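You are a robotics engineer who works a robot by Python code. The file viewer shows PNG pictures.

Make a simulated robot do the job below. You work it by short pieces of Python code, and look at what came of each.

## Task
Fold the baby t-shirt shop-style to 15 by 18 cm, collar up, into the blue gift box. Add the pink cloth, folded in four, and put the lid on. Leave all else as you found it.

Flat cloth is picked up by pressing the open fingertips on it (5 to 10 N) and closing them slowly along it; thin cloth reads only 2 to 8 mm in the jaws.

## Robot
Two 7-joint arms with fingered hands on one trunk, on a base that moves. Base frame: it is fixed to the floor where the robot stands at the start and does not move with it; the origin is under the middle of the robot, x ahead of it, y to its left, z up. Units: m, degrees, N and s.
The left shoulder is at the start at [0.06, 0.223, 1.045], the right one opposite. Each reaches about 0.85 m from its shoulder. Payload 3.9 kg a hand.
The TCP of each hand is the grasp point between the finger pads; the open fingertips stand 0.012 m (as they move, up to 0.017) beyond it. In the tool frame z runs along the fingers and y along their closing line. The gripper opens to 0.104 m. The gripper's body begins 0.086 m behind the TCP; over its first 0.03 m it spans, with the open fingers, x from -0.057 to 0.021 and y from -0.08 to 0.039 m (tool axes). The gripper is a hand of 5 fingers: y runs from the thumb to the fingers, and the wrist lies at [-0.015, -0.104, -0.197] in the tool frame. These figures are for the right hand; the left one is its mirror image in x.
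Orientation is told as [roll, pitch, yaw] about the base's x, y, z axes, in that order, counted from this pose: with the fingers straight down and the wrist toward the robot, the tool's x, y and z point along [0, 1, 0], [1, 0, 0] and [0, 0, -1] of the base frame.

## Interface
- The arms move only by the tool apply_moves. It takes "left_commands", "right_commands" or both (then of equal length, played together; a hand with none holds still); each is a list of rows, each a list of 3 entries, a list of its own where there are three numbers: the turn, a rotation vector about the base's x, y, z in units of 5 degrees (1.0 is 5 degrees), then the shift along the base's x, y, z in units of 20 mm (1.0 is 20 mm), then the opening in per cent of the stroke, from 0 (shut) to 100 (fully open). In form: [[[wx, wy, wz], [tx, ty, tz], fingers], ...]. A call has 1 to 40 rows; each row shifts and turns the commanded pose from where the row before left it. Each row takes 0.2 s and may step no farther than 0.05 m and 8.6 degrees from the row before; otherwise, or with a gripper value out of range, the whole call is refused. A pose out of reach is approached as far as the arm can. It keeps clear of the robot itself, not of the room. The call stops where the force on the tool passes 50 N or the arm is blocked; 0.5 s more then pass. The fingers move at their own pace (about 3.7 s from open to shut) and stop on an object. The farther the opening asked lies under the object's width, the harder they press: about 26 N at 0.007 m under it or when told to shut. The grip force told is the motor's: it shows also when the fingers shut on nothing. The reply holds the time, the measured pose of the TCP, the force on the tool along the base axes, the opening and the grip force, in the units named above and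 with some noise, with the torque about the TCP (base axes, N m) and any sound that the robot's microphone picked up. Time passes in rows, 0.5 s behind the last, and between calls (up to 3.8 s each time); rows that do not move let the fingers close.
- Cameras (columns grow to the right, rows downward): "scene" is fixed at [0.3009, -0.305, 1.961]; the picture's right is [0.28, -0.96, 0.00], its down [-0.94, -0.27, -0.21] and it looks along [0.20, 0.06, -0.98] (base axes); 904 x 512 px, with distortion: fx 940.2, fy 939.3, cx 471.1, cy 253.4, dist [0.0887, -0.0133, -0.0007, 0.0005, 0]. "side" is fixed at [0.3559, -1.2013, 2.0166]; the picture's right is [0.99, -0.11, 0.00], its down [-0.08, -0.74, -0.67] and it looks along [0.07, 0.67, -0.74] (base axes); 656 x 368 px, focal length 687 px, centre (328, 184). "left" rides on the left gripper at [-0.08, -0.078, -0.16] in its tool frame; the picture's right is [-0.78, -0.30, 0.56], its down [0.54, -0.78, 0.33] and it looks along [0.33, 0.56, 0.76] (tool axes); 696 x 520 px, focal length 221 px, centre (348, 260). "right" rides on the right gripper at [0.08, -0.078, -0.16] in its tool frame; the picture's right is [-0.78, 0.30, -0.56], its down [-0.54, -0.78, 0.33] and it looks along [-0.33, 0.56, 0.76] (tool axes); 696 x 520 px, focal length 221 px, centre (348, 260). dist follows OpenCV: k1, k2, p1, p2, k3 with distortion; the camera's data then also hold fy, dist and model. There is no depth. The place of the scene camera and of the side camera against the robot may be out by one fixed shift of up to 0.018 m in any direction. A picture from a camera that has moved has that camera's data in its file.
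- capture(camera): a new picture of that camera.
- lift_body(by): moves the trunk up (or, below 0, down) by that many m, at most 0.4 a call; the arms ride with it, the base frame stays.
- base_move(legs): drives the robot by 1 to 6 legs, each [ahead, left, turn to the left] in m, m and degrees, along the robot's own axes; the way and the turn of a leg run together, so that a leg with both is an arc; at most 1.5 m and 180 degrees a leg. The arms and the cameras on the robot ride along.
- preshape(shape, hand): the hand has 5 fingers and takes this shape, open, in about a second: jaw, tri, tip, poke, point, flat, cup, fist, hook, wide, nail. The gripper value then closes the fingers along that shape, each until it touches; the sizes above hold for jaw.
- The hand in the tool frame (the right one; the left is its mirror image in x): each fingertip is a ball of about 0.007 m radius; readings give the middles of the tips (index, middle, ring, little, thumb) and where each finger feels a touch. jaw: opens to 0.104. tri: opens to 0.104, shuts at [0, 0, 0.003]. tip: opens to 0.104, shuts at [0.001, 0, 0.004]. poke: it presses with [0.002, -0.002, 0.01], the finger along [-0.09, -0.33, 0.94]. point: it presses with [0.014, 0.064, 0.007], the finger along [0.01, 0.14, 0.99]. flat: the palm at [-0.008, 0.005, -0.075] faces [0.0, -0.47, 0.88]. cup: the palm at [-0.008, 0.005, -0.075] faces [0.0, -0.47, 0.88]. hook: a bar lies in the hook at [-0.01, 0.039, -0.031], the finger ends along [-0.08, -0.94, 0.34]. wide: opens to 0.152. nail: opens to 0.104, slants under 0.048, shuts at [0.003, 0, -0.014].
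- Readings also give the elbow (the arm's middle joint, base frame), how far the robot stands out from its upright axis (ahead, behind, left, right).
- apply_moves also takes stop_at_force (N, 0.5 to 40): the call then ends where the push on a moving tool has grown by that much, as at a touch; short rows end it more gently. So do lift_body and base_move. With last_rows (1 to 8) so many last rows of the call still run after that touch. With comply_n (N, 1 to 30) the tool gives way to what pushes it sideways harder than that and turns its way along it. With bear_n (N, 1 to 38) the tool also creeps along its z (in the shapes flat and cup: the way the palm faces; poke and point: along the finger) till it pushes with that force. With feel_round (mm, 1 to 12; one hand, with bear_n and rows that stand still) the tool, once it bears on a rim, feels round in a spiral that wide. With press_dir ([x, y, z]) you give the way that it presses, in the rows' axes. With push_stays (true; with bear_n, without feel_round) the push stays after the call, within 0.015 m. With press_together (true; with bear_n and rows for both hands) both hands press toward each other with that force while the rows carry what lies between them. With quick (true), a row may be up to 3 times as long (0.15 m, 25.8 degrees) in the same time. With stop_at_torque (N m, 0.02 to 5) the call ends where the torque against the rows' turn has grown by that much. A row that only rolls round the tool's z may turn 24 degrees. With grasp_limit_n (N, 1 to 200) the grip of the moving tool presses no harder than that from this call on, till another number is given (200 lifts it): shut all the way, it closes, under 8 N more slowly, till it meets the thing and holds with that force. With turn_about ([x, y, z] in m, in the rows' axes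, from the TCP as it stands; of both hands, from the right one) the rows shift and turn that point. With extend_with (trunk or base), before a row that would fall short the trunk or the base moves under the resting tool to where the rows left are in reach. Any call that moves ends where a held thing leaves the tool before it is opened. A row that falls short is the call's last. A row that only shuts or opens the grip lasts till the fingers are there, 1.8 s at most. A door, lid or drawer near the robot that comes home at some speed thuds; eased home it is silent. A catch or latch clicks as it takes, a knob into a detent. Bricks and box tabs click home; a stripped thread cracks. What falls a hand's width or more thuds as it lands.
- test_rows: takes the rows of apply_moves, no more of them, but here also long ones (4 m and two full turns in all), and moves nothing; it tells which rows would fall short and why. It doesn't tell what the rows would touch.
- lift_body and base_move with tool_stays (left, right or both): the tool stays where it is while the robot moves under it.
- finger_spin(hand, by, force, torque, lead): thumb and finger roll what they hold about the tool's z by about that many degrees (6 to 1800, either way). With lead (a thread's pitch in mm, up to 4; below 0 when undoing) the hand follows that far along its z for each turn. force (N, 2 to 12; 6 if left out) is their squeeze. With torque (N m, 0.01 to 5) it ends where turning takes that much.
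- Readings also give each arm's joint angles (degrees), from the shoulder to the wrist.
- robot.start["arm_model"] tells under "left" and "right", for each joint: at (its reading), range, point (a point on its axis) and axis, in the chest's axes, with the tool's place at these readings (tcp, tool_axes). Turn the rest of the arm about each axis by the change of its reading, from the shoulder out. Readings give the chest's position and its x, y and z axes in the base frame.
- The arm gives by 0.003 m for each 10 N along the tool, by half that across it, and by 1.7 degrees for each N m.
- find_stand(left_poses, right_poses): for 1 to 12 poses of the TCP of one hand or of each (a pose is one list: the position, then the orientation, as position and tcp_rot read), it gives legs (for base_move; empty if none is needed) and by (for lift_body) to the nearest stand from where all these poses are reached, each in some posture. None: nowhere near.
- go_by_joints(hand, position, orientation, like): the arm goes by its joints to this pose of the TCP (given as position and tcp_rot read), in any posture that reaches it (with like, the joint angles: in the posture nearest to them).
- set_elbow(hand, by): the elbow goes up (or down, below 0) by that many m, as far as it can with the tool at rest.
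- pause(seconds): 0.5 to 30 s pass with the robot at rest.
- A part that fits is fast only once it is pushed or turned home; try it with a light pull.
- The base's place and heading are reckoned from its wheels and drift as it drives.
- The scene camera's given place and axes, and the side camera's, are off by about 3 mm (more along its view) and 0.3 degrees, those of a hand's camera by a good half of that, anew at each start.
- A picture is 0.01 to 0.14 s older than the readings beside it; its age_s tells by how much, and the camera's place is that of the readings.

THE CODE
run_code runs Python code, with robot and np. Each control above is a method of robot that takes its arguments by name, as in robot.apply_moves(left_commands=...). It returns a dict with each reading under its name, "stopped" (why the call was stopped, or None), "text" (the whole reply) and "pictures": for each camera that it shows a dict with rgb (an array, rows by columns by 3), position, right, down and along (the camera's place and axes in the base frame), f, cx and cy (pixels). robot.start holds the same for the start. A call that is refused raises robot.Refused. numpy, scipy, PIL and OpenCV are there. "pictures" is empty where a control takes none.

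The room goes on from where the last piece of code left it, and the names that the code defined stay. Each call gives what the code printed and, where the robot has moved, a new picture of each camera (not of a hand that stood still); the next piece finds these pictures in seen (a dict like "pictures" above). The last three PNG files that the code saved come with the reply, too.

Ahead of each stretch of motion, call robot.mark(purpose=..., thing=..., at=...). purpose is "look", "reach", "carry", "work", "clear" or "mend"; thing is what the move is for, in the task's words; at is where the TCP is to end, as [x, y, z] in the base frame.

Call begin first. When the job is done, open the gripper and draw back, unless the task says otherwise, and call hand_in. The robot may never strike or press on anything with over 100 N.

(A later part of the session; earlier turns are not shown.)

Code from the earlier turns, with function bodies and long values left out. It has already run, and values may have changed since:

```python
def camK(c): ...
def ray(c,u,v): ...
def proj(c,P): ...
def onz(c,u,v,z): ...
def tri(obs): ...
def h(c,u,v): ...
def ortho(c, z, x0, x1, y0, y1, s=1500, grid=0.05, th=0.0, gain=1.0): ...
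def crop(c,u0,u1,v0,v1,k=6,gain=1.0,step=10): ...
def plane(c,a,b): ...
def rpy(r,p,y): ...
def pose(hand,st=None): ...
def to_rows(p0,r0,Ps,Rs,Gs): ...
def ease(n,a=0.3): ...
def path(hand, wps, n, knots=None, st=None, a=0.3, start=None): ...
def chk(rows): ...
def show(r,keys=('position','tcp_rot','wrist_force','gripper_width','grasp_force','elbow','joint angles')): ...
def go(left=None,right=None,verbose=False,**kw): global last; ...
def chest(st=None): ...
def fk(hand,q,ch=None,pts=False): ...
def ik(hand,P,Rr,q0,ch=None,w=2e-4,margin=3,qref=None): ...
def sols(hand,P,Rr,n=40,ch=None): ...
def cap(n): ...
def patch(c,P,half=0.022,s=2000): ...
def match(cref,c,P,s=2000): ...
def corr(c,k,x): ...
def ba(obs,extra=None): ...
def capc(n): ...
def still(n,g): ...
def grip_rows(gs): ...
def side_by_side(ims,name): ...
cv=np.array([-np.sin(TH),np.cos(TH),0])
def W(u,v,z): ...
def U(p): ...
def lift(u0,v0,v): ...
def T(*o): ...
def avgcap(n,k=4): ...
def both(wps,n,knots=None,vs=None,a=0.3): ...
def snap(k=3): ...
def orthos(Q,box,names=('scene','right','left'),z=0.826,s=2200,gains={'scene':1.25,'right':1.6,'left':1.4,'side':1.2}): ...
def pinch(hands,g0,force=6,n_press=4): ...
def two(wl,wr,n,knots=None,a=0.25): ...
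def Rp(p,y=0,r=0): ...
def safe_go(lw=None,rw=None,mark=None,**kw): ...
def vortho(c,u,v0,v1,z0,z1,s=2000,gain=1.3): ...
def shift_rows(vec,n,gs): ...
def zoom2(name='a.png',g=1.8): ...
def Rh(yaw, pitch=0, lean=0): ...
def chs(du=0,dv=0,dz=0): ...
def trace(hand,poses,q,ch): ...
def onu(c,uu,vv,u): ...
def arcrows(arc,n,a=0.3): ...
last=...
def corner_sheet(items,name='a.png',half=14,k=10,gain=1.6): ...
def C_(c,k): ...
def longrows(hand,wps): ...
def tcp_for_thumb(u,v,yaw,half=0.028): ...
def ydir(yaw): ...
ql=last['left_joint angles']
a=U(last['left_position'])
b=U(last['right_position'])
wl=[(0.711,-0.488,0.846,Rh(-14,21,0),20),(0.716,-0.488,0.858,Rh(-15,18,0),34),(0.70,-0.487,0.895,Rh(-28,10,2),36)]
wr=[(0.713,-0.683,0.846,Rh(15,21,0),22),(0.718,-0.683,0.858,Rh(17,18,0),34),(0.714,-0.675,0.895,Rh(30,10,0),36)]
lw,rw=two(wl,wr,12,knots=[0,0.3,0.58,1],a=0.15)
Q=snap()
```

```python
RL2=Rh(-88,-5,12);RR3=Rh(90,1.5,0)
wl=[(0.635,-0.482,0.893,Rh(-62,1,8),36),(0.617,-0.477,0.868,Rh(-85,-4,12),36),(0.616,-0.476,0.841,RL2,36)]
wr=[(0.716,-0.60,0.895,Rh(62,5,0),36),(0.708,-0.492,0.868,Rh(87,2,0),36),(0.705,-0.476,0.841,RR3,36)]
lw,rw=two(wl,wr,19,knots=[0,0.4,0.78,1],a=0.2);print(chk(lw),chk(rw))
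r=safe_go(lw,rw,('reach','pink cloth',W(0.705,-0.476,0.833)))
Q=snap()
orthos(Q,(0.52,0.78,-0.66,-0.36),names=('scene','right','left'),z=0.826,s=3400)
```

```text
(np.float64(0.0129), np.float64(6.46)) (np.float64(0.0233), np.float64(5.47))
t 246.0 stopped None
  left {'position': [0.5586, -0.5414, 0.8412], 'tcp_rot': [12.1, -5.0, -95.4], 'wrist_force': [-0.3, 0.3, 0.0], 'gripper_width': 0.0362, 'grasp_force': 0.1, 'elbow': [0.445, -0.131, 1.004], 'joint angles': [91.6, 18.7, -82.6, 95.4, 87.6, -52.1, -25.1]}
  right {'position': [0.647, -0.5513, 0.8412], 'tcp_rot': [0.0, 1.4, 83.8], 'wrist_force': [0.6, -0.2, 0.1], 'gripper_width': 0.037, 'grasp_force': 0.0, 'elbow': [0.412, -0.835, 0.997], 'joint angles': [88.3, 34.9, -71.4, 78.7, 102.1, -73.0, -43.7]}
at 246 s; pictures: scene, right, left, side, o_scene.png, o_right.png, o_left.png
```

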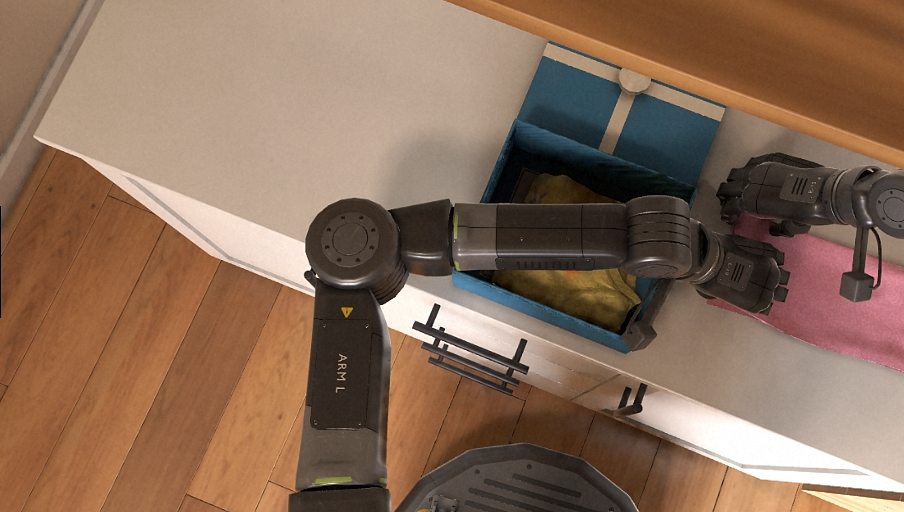

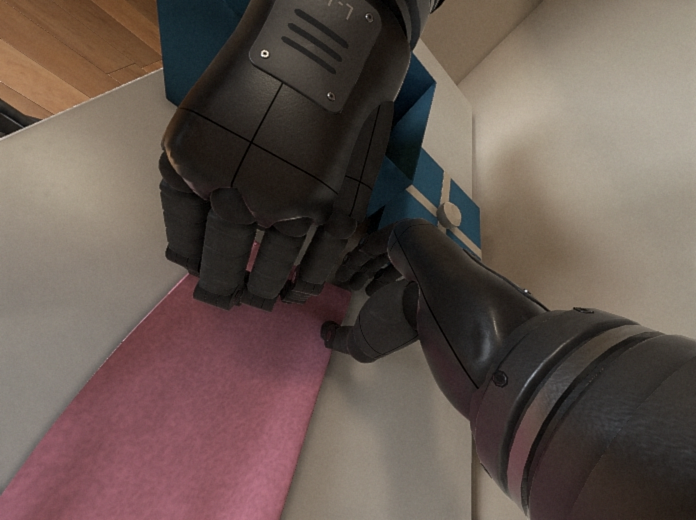

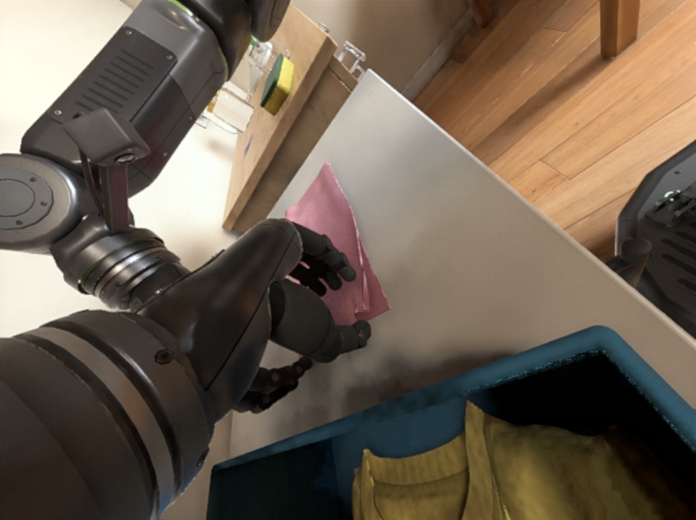

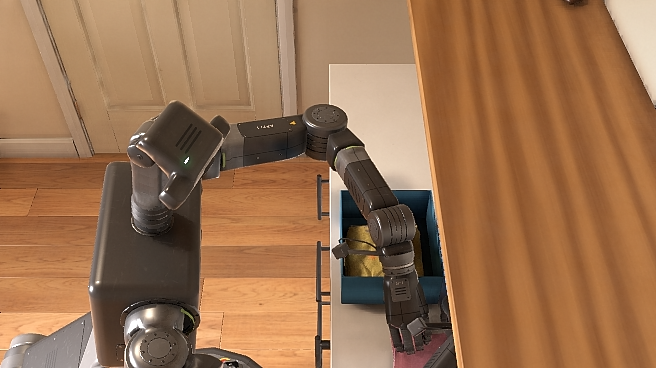

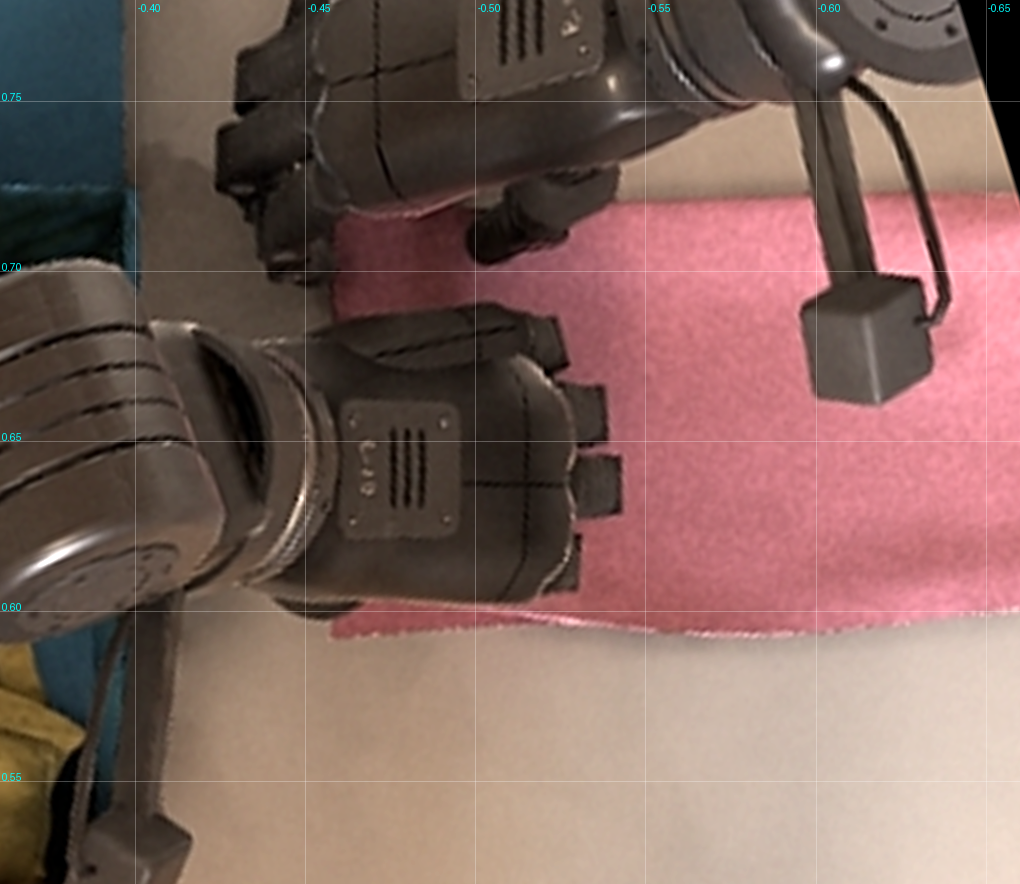

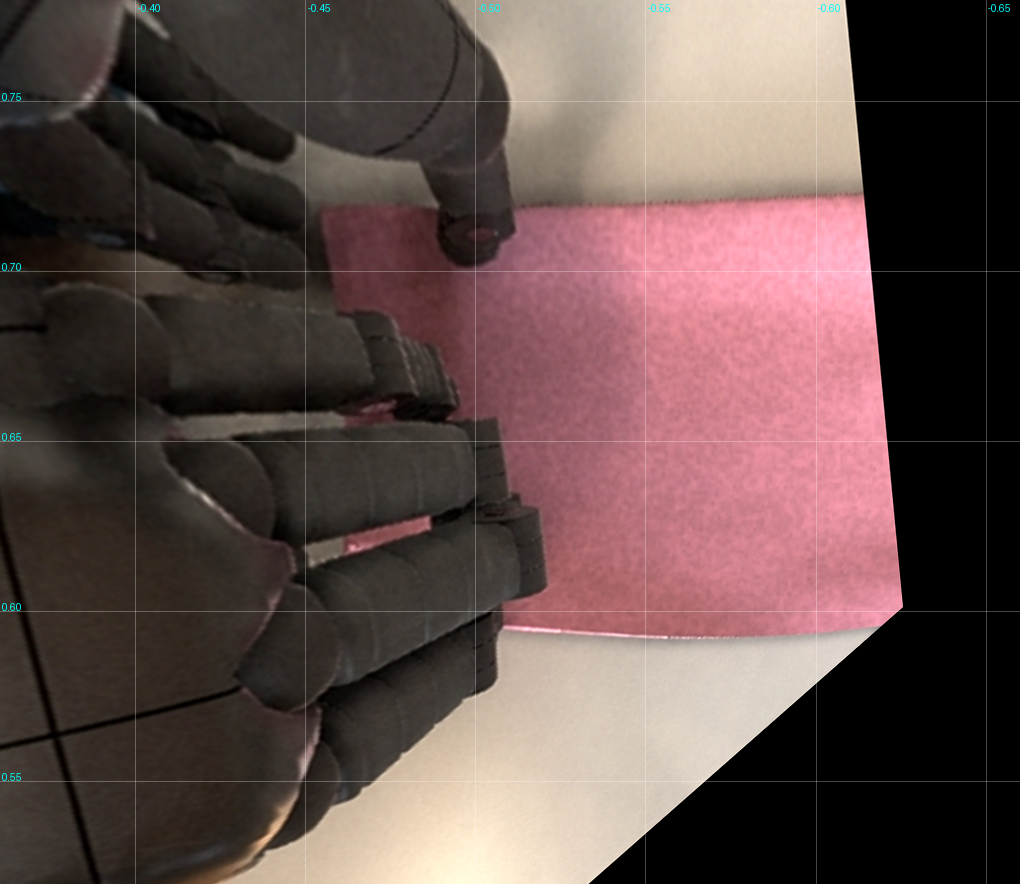

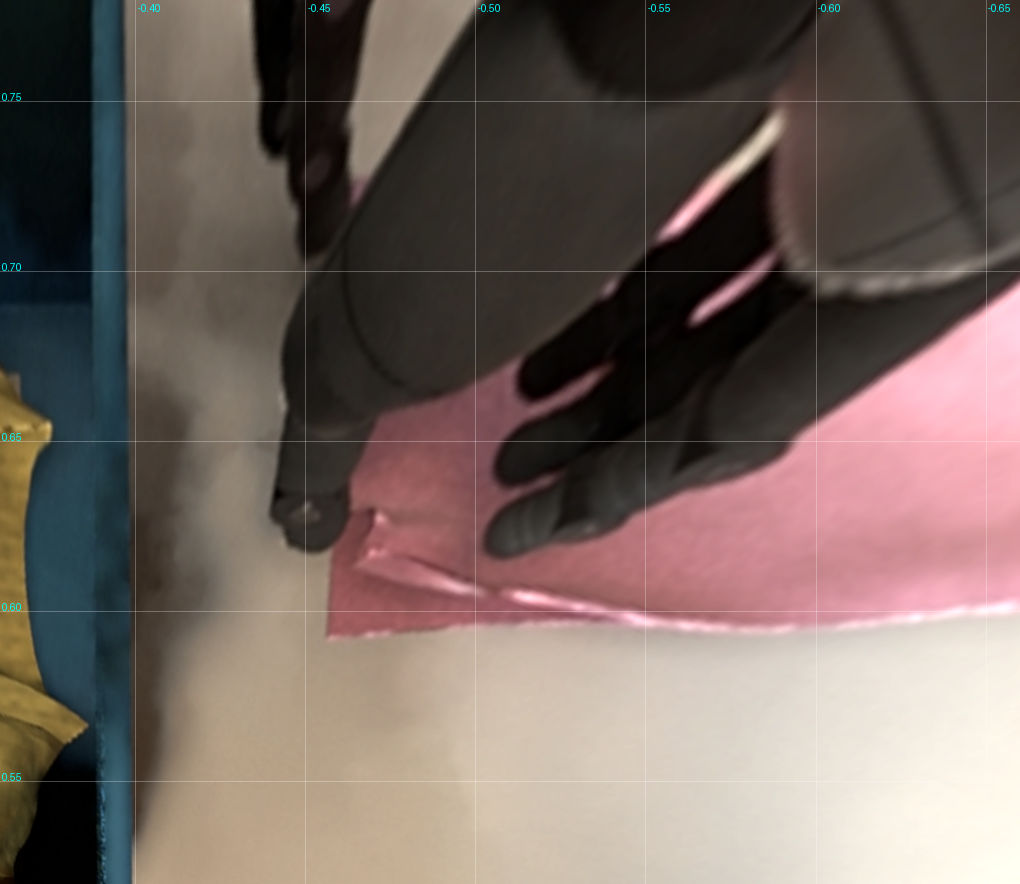

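```python
gs=[31,26,21,16,11,5,0]
lw=still(6,36)+shift_rows(-0.013*cv,7,gs)+still(3,0)
rw=still(6,36)+shift_rows(-0.013*cv,7,gs)+still(3,0)
r=go(left=lw,right=rw,bear_n=6.5,grasp_limit_n=14)
print(last['left_fingertips']);print(last['right_fingertips'])
Q=snap()
side_by_side([crop(Q['left'],290,450,220,380,k=5,gain=1.6),crop(Q['right'],246,406,240,400,k=5,gain=1.8)],'b.png')
```

```text
t 249.7 stopped None
  left {'position': [0.5594, -0.5552, 0.8318], 'tcp_rot': [12.0, -5.7, -95.7], 'wrist_force': [-1.2, 1.8, 8.1], 'gripper_width': 0.01, 'grasp_force': 13.6, 'elbow': [0.447, -0.143, 0.995], 'joint angles': [90.2, 16.4, -82.8, 92.9, 86.9, -51.1, -26.1]}
  right {'position': [0.6461, -0.5616, 0.8315], 'tcp_rot': [-0.2, 0.8, 83.6], 'wrist_force': [0.3, 2.3, 7.0], 'gripper_width': 0.0113, 'grasp_force': 14.3, 'elbow': [0.406, -0.842, 0.99], 'joint angles': [86.5, 36.3, -70.7, 78.9, 102.2, -72.4, -45.6]}
[[-0.0046, 0.0091, 0.0028], [0.0108, 0.0092, 0.0019], [0.0272, 0.0069, 0.0003], [0.0433, 0.0082, -0.0125], [0.001, -0.0057, 0.002]]
[[0.0058, 0.0128, 0.0036], [-0.0108, 0.0117, 0.0028], [-0.0275, 0.0081, -0.0002], [-0.0423, 0.0102, -0.0118], [0.0006, -0.0041, 0.0002]]
at 250 s; pictures: scene, right, left, side, b.png
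```

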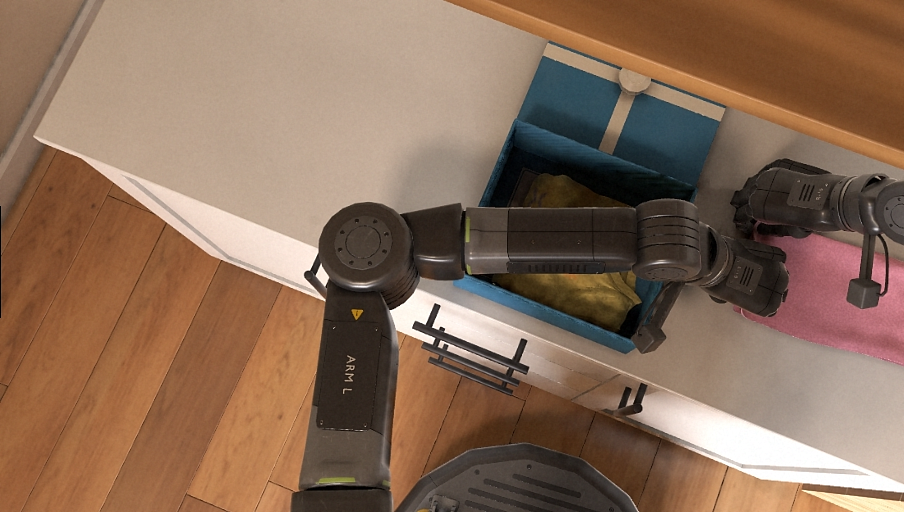

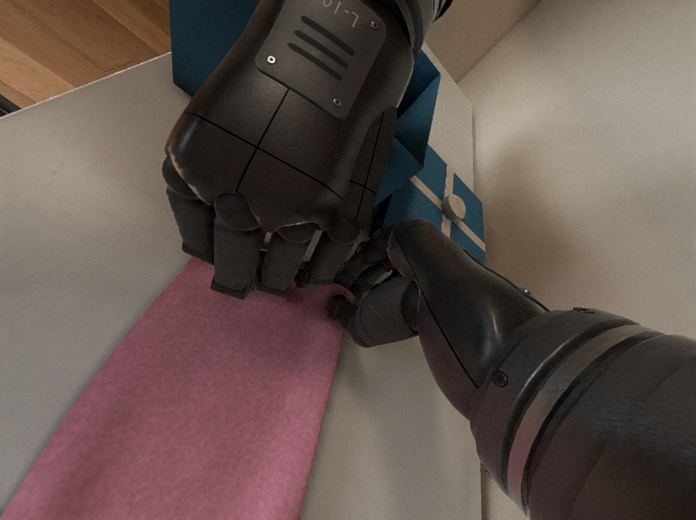

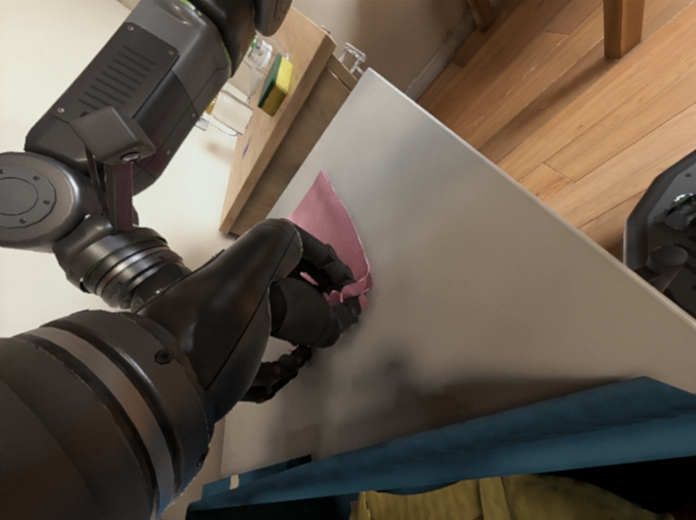

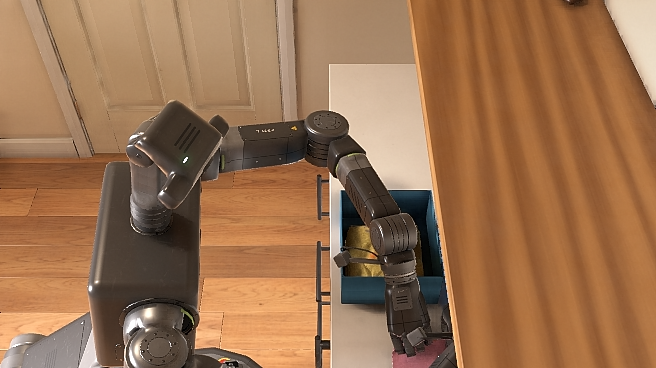

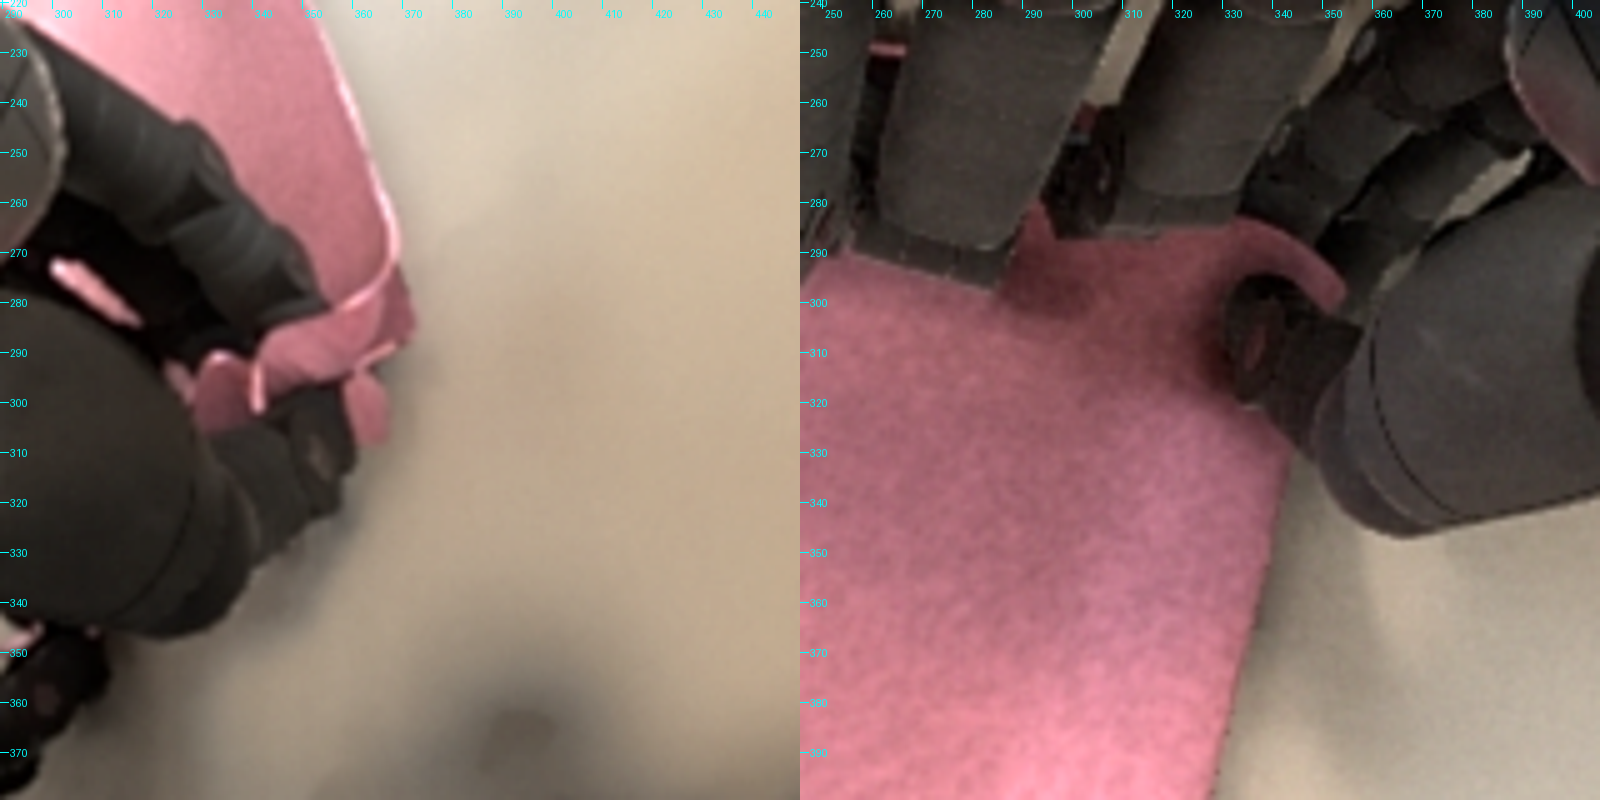

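```python
print('near right corner',U(onz(Q['left'],323,170,0.828)))
a=U(last['left_position']);b=U(last['right_position']);print(a,b)
ul,ur=a[0],b[0]
wl=[(ul,a[1]-0.002,0.846,Rh(-88,-5,12),0),(ul,-0.530,0.885,Rh(-88,-2,13),0),(ul,-0.585,0.910,Rh(-88,2,14),0),(ul+0.001,-0.632,0.884,Rh(-88,5,15),0),(ul+0.002,-0.658,0.856,Rh(-88,6,16),0)]
wr=[(ur,b[1]-0.002,0.846,Rh(90,1,0),0),(ur,-0.528,0.885,Rh(90,-3,1),0),(ur+0.001,-0.584,0.910,Rh(90,-8,2),0),(ur+0.002,-0.631,0.884,Rh(90,-13,3),0),(ur+0.003,-0.657,0.856,Rh(90,-16,4),0)]
lw,rw=two(wl,wr,25,knots=[0,0.09,0.32,0.58,0.82,1],a=0.2);print(chk(lw),chk(rw))
r=safe_go(lw,rw,('work','pink cloth',W(ur,-0.657,0.856)))
Q=snap()
orthos(Q,(0.54,0.78,-0.76,-0.48),names=('scene','right','left'),z=0.830,s=3400)
```

```text
near right corner [ 0.6114 -0.6995  0.828 ]
[ 0.6178 -0.4894  0.8318] [ 0.7047 -0.4861  0.8315]
(np.float64(0.0135), np.float64(0.82)) (np.float64(0.0138), np.float64(1.18))
t 254.9 stopped None
  left {'position': [0.5434, -0.7239, 0.8515], 'tcp_rot': [16.1, 5.5, -92.8], 'wrist_force': [-0.2, 0.2, 0.5], 'gripper_width': 0.0057, 'grasp_force': 6.9, 'elbow': [0.438, -0.338, 1.055], 'joint angles': [101.3, -18.1, -90.2, 63.4, 83.8, -55.8, -15.5]}
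  right {'position': [0.6294, -0.7343, 0.8511], 'tcp_rot': [-3.8, -15.4, 84.8], 'wrist_force': [-0.3, 0.2, 0.3], 'gripper_width': 0.0043, 'grasp_force': 14.1, 'elbow': [0.318, -0.929, 0.978], 'joint angles': [75.4, 56.8, -56.1, 73.8, 122.4, -78.7, -74.7]}
at 255 s; pictures: scene, right, left, side, o_scene.png, o_right.png, o_left.png
```

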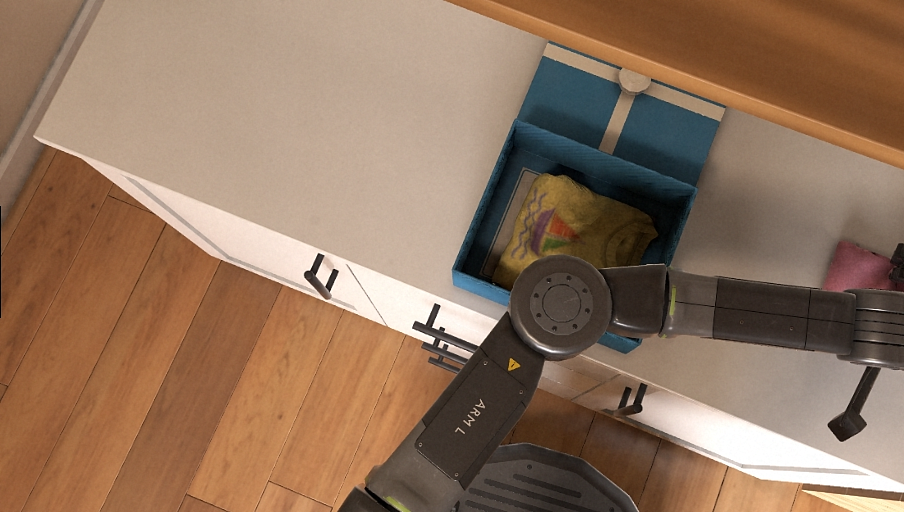

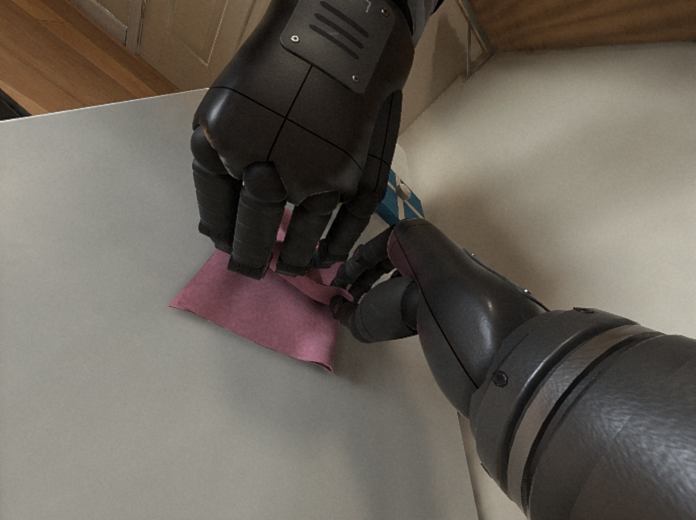

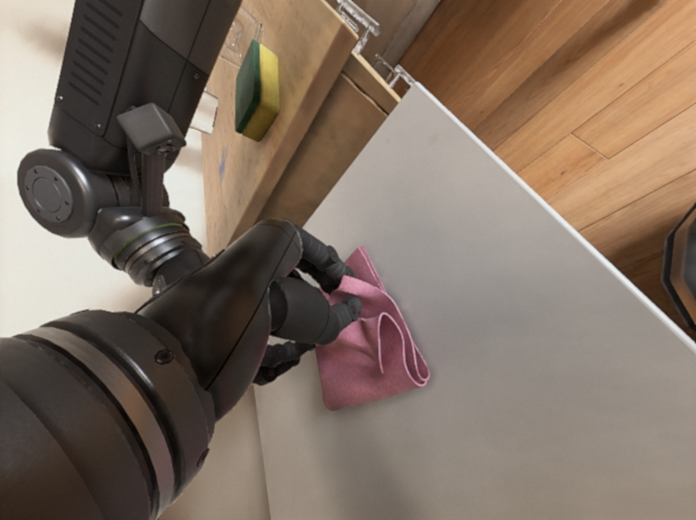

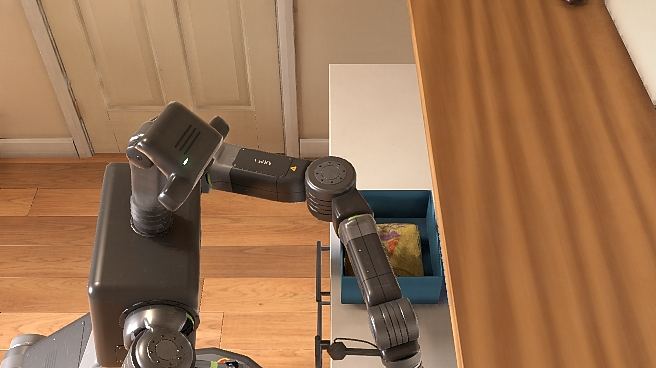

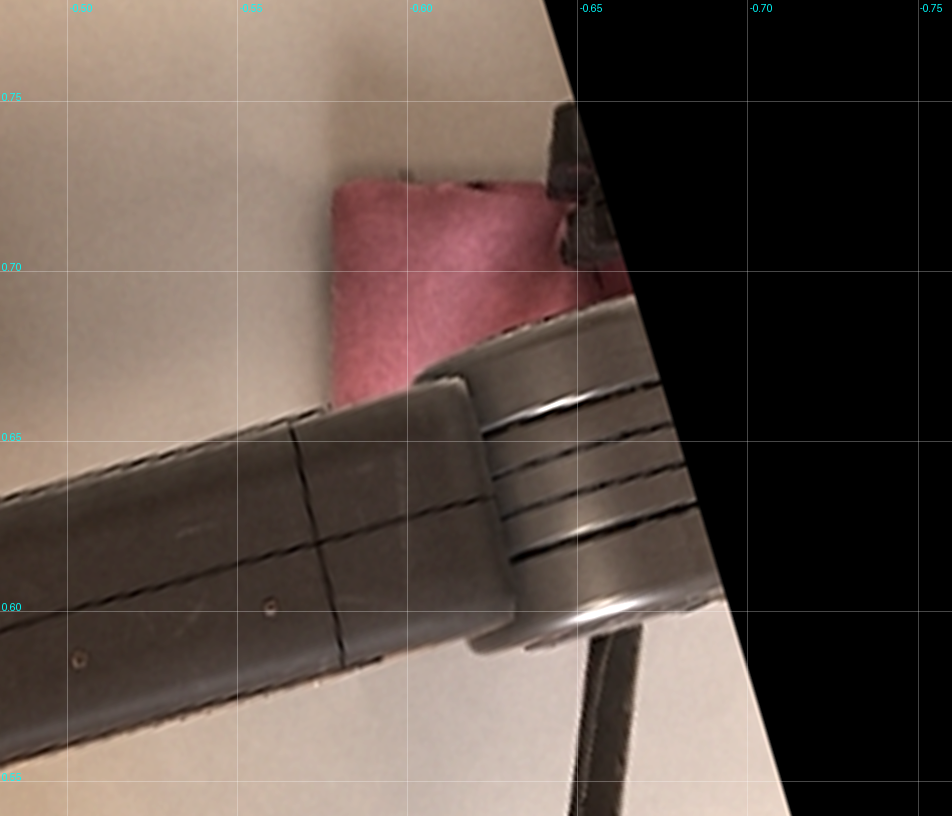

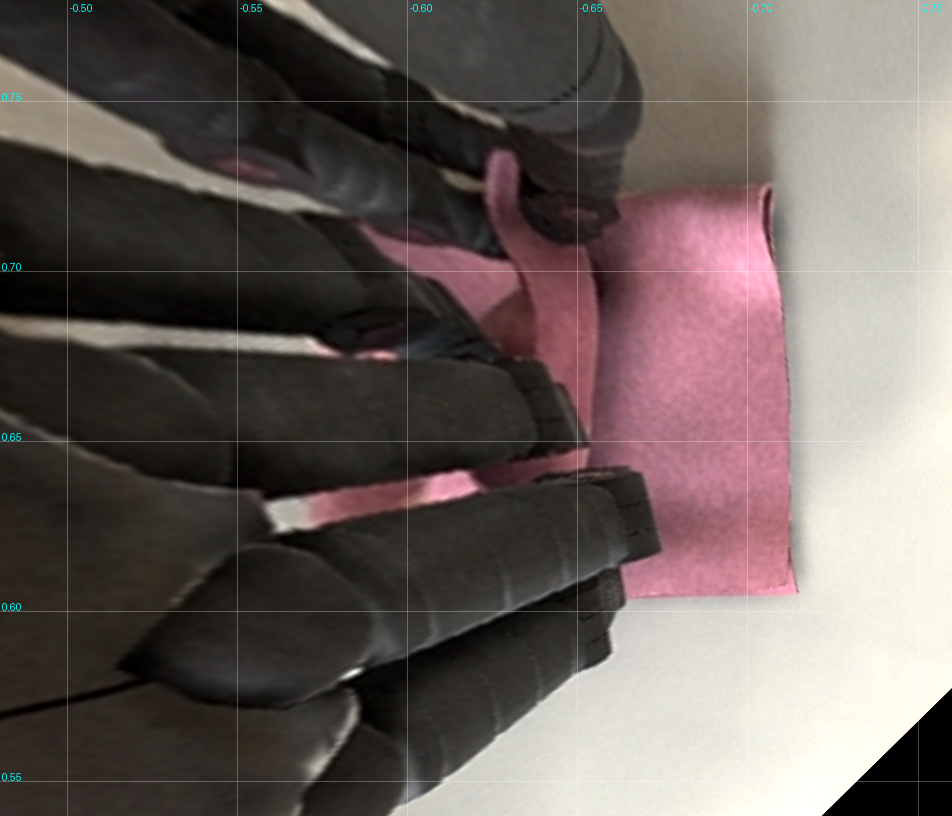

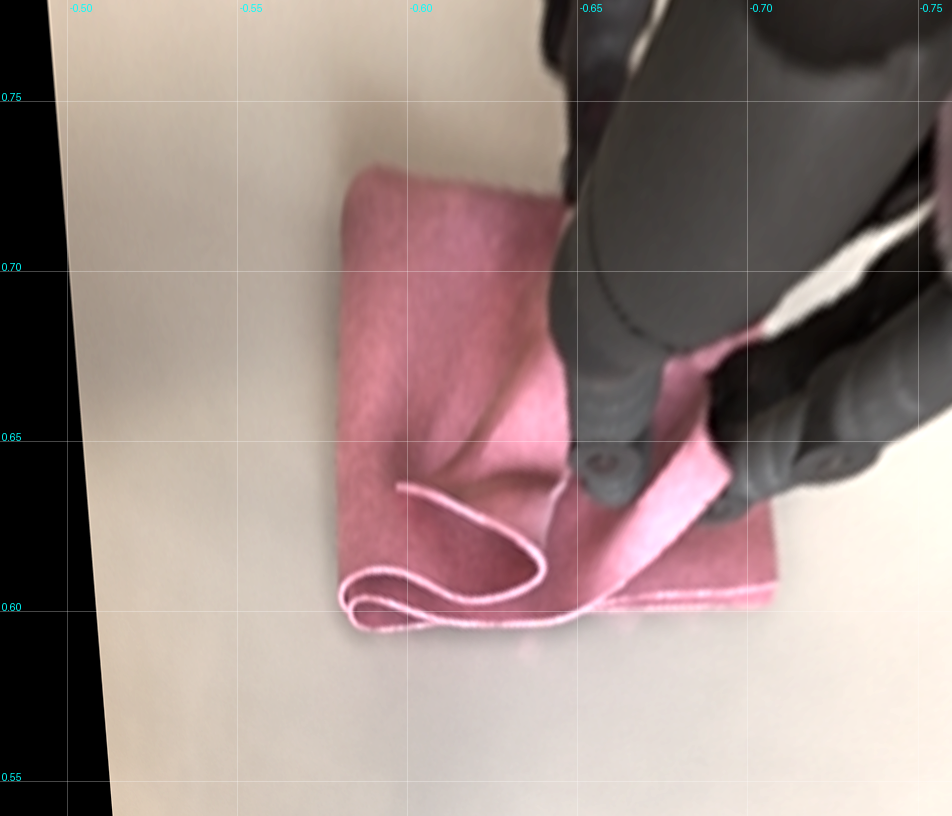

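```python
a=U(last['left_position']);b=U(last['right_position']);print(a,b)
wl=[(a[0],-0.672,0.848,Rh(-88,5,17),0),(a[0],-0.672,0.848,Rh(-88,5,17),0)]
lw=path('left',[(W(a[0],-0.672,0.848),Rh(-88,5,17),0)],4)
rw=path('right',[(W(b[0],-0.671,0.848),Rh(90,-17,4),0)],4)
# let go and rise, in the same stretch
st={**last,'left_position':list(W(a[0],-0.672,0.848)),'right_position':list(W(b[0],-0.671,0.848))}
lw2=path('left',[(W(a[0],-0.672,0.853),Rh(-88,4,17),22),(W(a[0]-0.004,-0.668,0.875),Rh(-87,2,16),30),(W(a[0]-0.012,-0.645,0.91),Rh(-84,0,14),30)],11,knots=[0,0.35,0.68,1],a=0.15,start=(W(a[0],-0.672,0.848),Rh(-88,5,17)))
rw2=path('right',[(W(b[0],-0.674,0.853),Rh(90,-16,4),22),(W(b[0],-0.678,0.875),Rh(90,-12,3),32),(W(b[0]-0.003,-0.668,0.905),Rh(90,-6,2),36)],11,knots=[0,0.35,0.68,1],a=0.15,start=(W(b[0],-0.671,0.848),Rh(90,-17,4)))
t=robot.test_rows(left_commands=lw+lw2,right_commands=rw+rw2);print(t['text'][:300])
if 'fall short' not in t['text']:
    robot.mark(purpose='work',thing='pink cloth',at=list(map(float,W(b[0],-0.671,0.848))))
    r=go(left=lw,right=rw)
    robot.mark(purpose='clear',thing='pink cloth',at=list(map(float,W(b[0],-0.668,0.905))))
    r=go(left=lw2,right=rw2)
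Q=snap()
orthos(Q,(0.54,0.78,-0.76,-0.48),names=('scene','right','left'),z=0.830,s=3400)
```

```text
[ 0.6207 -0.6588  0.8515] [ 0.7073 -0.6596  0.8511]
every row is in reach
left fingertips at the last pose, as now bent (base frame): [[0.528, -0.717, 0.906], [0.544, -0.717, 0.91], [0.559, -0.713, 0.917], [0.571, -0.714, 0.932], [0.534, -0.705, 0.909]]
right fingertips at the last pose, as now bent (base frame): [[0.62, -0.729, 0.901], [0.638, -0.73
t 256.2 stopped None
  left {'position': [0.5423, -0.737, 0.8474], 'tcp_rot': [17.0, 4.3, -92.8], 'wrist_force': [-0.3, 0.6, 0.5], 'gripper_width': 0.0057, 'grasp_force': 6.1, 'elbow': [0.434, -0.347, 1.051], 'joint angles': [100.6, -19.7, -90.4, 61.8, 82.4, -54.2, -15.3]}
  right {'position': [0.6287, -0.7458, 0.8482], 'tcp_rot': [-4.5, -17.0, 85.1], 'wrist_force': [-0.5, 0.3, 0.1], 'gripper_width': 0.0043, 'grasp_force': 14.2, 'elbow': [0.313, -0.932, 0.975], 'joint angles': [74.0, 57.6, -54.9, 72.3, 124.0, -79.3, -77.7]}
t 258.9 stopped None
  left {'position': [0.5337, -0.7086, 0.9111], 'tcp_rot': [14.3, -1.2, -90.5], 'wrist_force': [-0.3, 0.0, 0.3], 'gripper_width': 0.0311, 'grasp_force': 0.1, 'elbow': [0.448, -0.299, 1.081], 'joint angles': [105.5, -10.9, -86.1, 73.5, 85.4, -54.6, -8.3]}
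  right {'position': [0.6256, -0.743, 0.9051], 'tcp_rot': [-2.4, -6.5, 84.1], 'wrist_force': [0.2, -0.1, 0.1], 'gripper_width': 0.037, 'grasp_force': 0.2, 'elbow': [0.331, -0.926, 1.011], 'joint angles': [86.0, 56.0, -59.2, 75.2, 116.0, -86.1, -64.7]}
at 259 s; pictures: scene, right, left, side, o_scene.png, o_right.png, o_left.png
```

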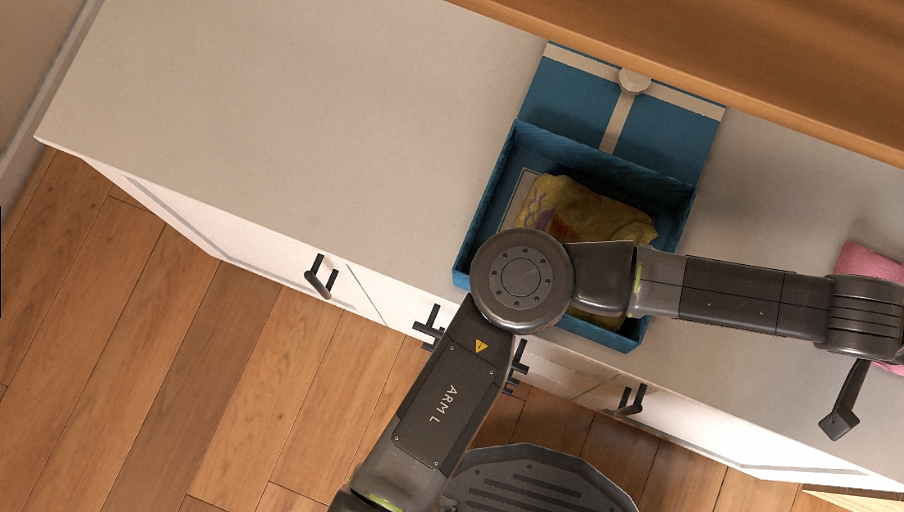

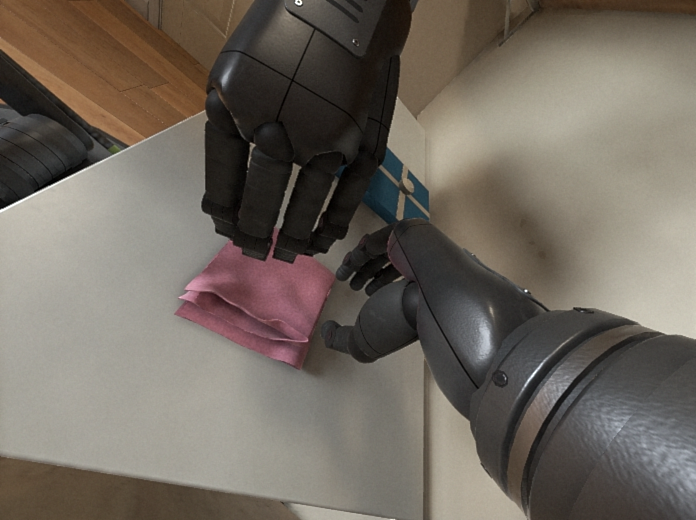

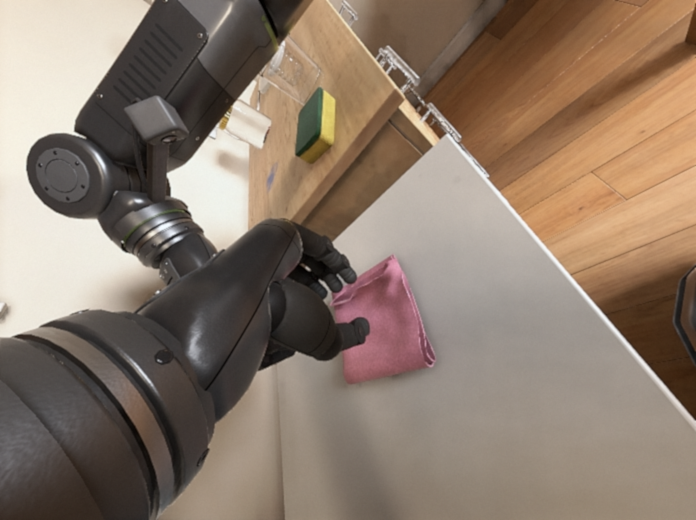

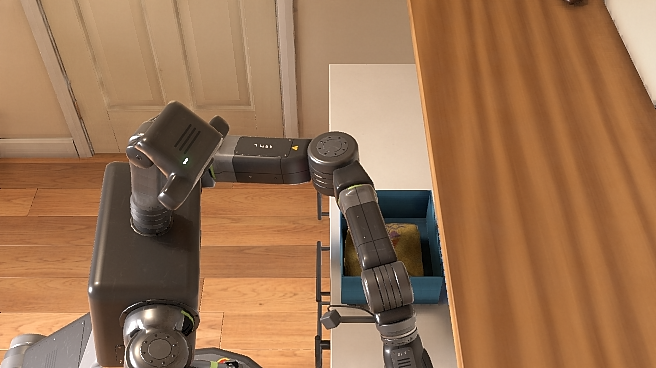

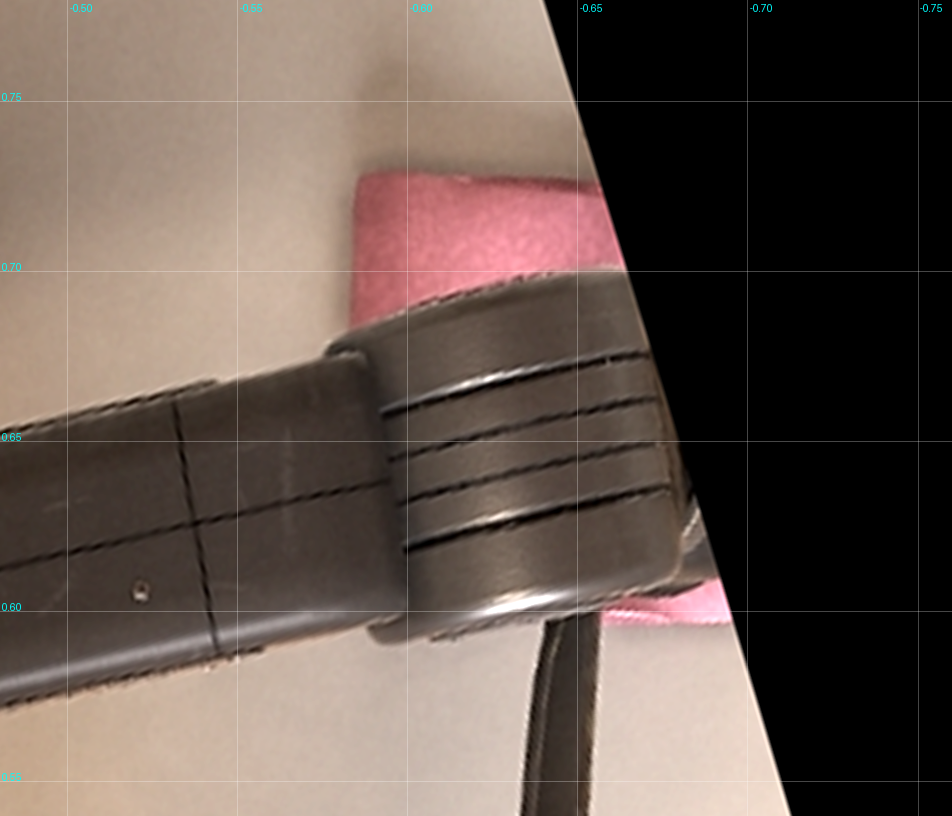

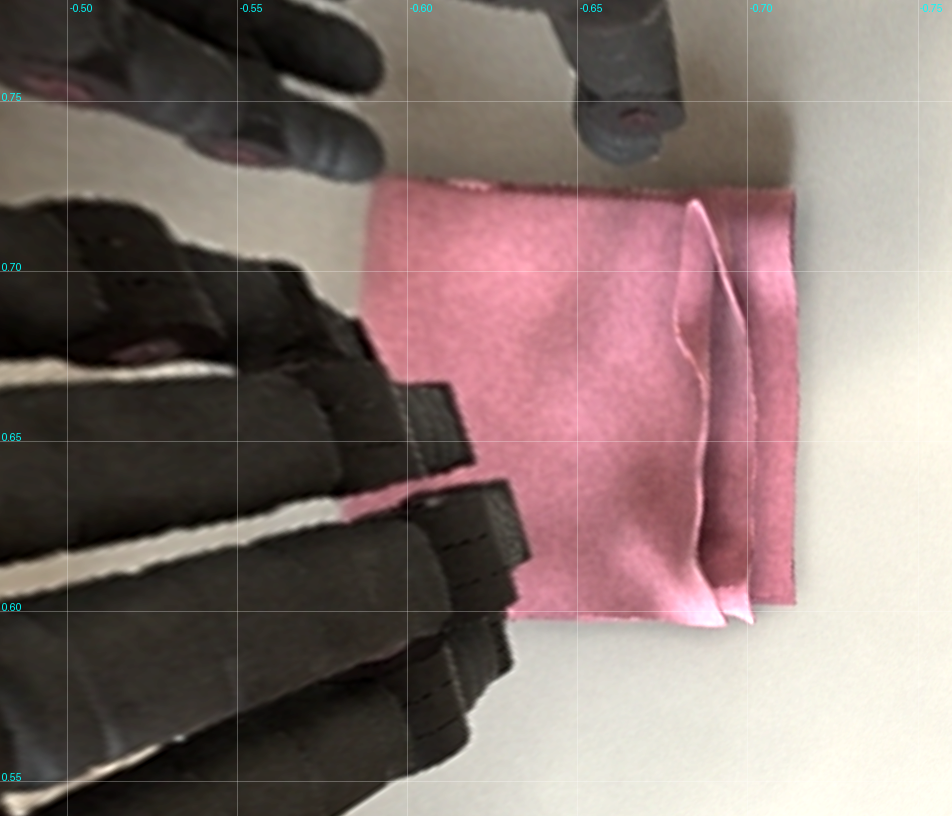

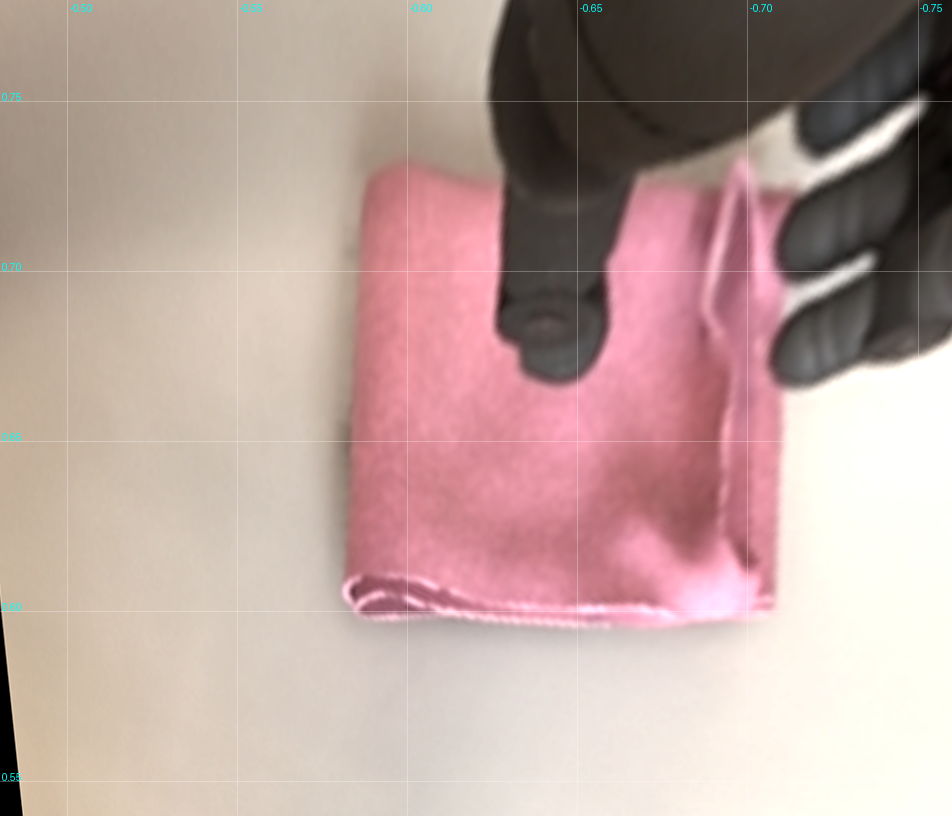

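```python
RL2=Rh(-89,-8,13);RR3=Rh(89,4,1)
wl=[(0.613,-0.602,0.885,Rh(-88,-6,13),34),(0.614,-0.589,0.846,RL2,34)]
wr=[(0.705,-0.607,0.885,Rh(89,2,1),34),(0.706,-0.593,0.846,RR3,34)]
lw,rw=two(wl,wr,10,knots=[0,0.6,1],a=0.25)
r=safe_go(lw,rw,('reach','pink cloth',W(0.706,-0.593,0.834)))
if r is not None and r['stopped'] is None:
    gs=[30,25,20,15,10,5,0]
    lw=still(7,34)+shift_rows(-0.010*cv,7,gs)+still(2,0)
    rw=still(7,34)+shift_rows(-0.010*cv,7,gs)+still(2,0)
    r=go(left=lw,right=rw,bear_n=6,grasp_limit_n=14)
    print(last['left_fingertips']);print(last['right_fingertips'])
Q=snap()
side_by_side([crop(Q['left'],290,450,200,380,k=5,gain=1.5),crop(Q['right'],130,400,200,480,k=3,gain=1.8)],'b.png')
```

```text
t 261.4 stopped None
  left {'position': [0.5443, -0.6538, 0.8448], 'tcp_rot': [12.8, -8.2, -97.3], 'wrist_force': [-0.1, 0.1, 0.2], 'gripper_width': 0.0346, 'grasp_force': 0.0, 'elbow': [0.459, -0.223, 1.0149], 'joint angles': [94.3, 2.4, -86.7, 83.5, 86.8, -45.5, -21.6]}
  right {'position': [0.6354, -0.6675, 0.8457], 'tcp_rot': [-0.9, 4.1, 82.6], 'wrist_force': [0.1, -0.1, 0.0], 'gripper_width': 0.0362, 'grasp_force': 0.1, 'elbow': [0.367, -0.893, 0.998], 'joint angles': [86.2, 47.5, -66.9, 81.0, 103.7, -79.6, -51.8]}
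t 265.1 stopped None
  left {'position': [0.5456, -0.6656, 0.8334], 'tcp_rot': [12.9, -8.6, -97.3], 'wrist_force': [1.2, 0.5, 6.7], 'gripper_width': 0.0146, 'grasp_force': 13.9, 'elbow': [0.458, -0.236, 1.006], 'joint angles': [92.7, 0.2, -87.0, 80.6, 86.0, -44.5, -22.6]}
  right {'position': [0.6337, -0.6771, 0.8317], 'tcp_rot': [-0.7, 4.0, 82.6], 'wrist_force': [-1.3, 2.7, 7.3], 'gripper_width': 0.0138, 'grasp_force': 14.7, 'elbow': [0.363, -0.896, 0.992], 'joint angles': [84.3, 48.3, -66.5, 80.2, 103.6, -79.1, -53.9]}
[[-0.0061, 0.0119, 0.0031], [0.0111, 0.012, 0.0029], [0.0281, 0.0088, 0.0004], [0.042, 0.0111, -0.0122], [-0.0022, -0.0078, -0.0007]]
[[0.0046, 0.0124, 0.0034], [-0.0115, 0.0117, 0.0026], [-0.0267, 0.0087, 0.0], [-0.0424, 0.0112, -0.0114], [0.0023, -0.0036, -0.0012]]
at 265 s; pictures: scene, right, left, side, b.png
```

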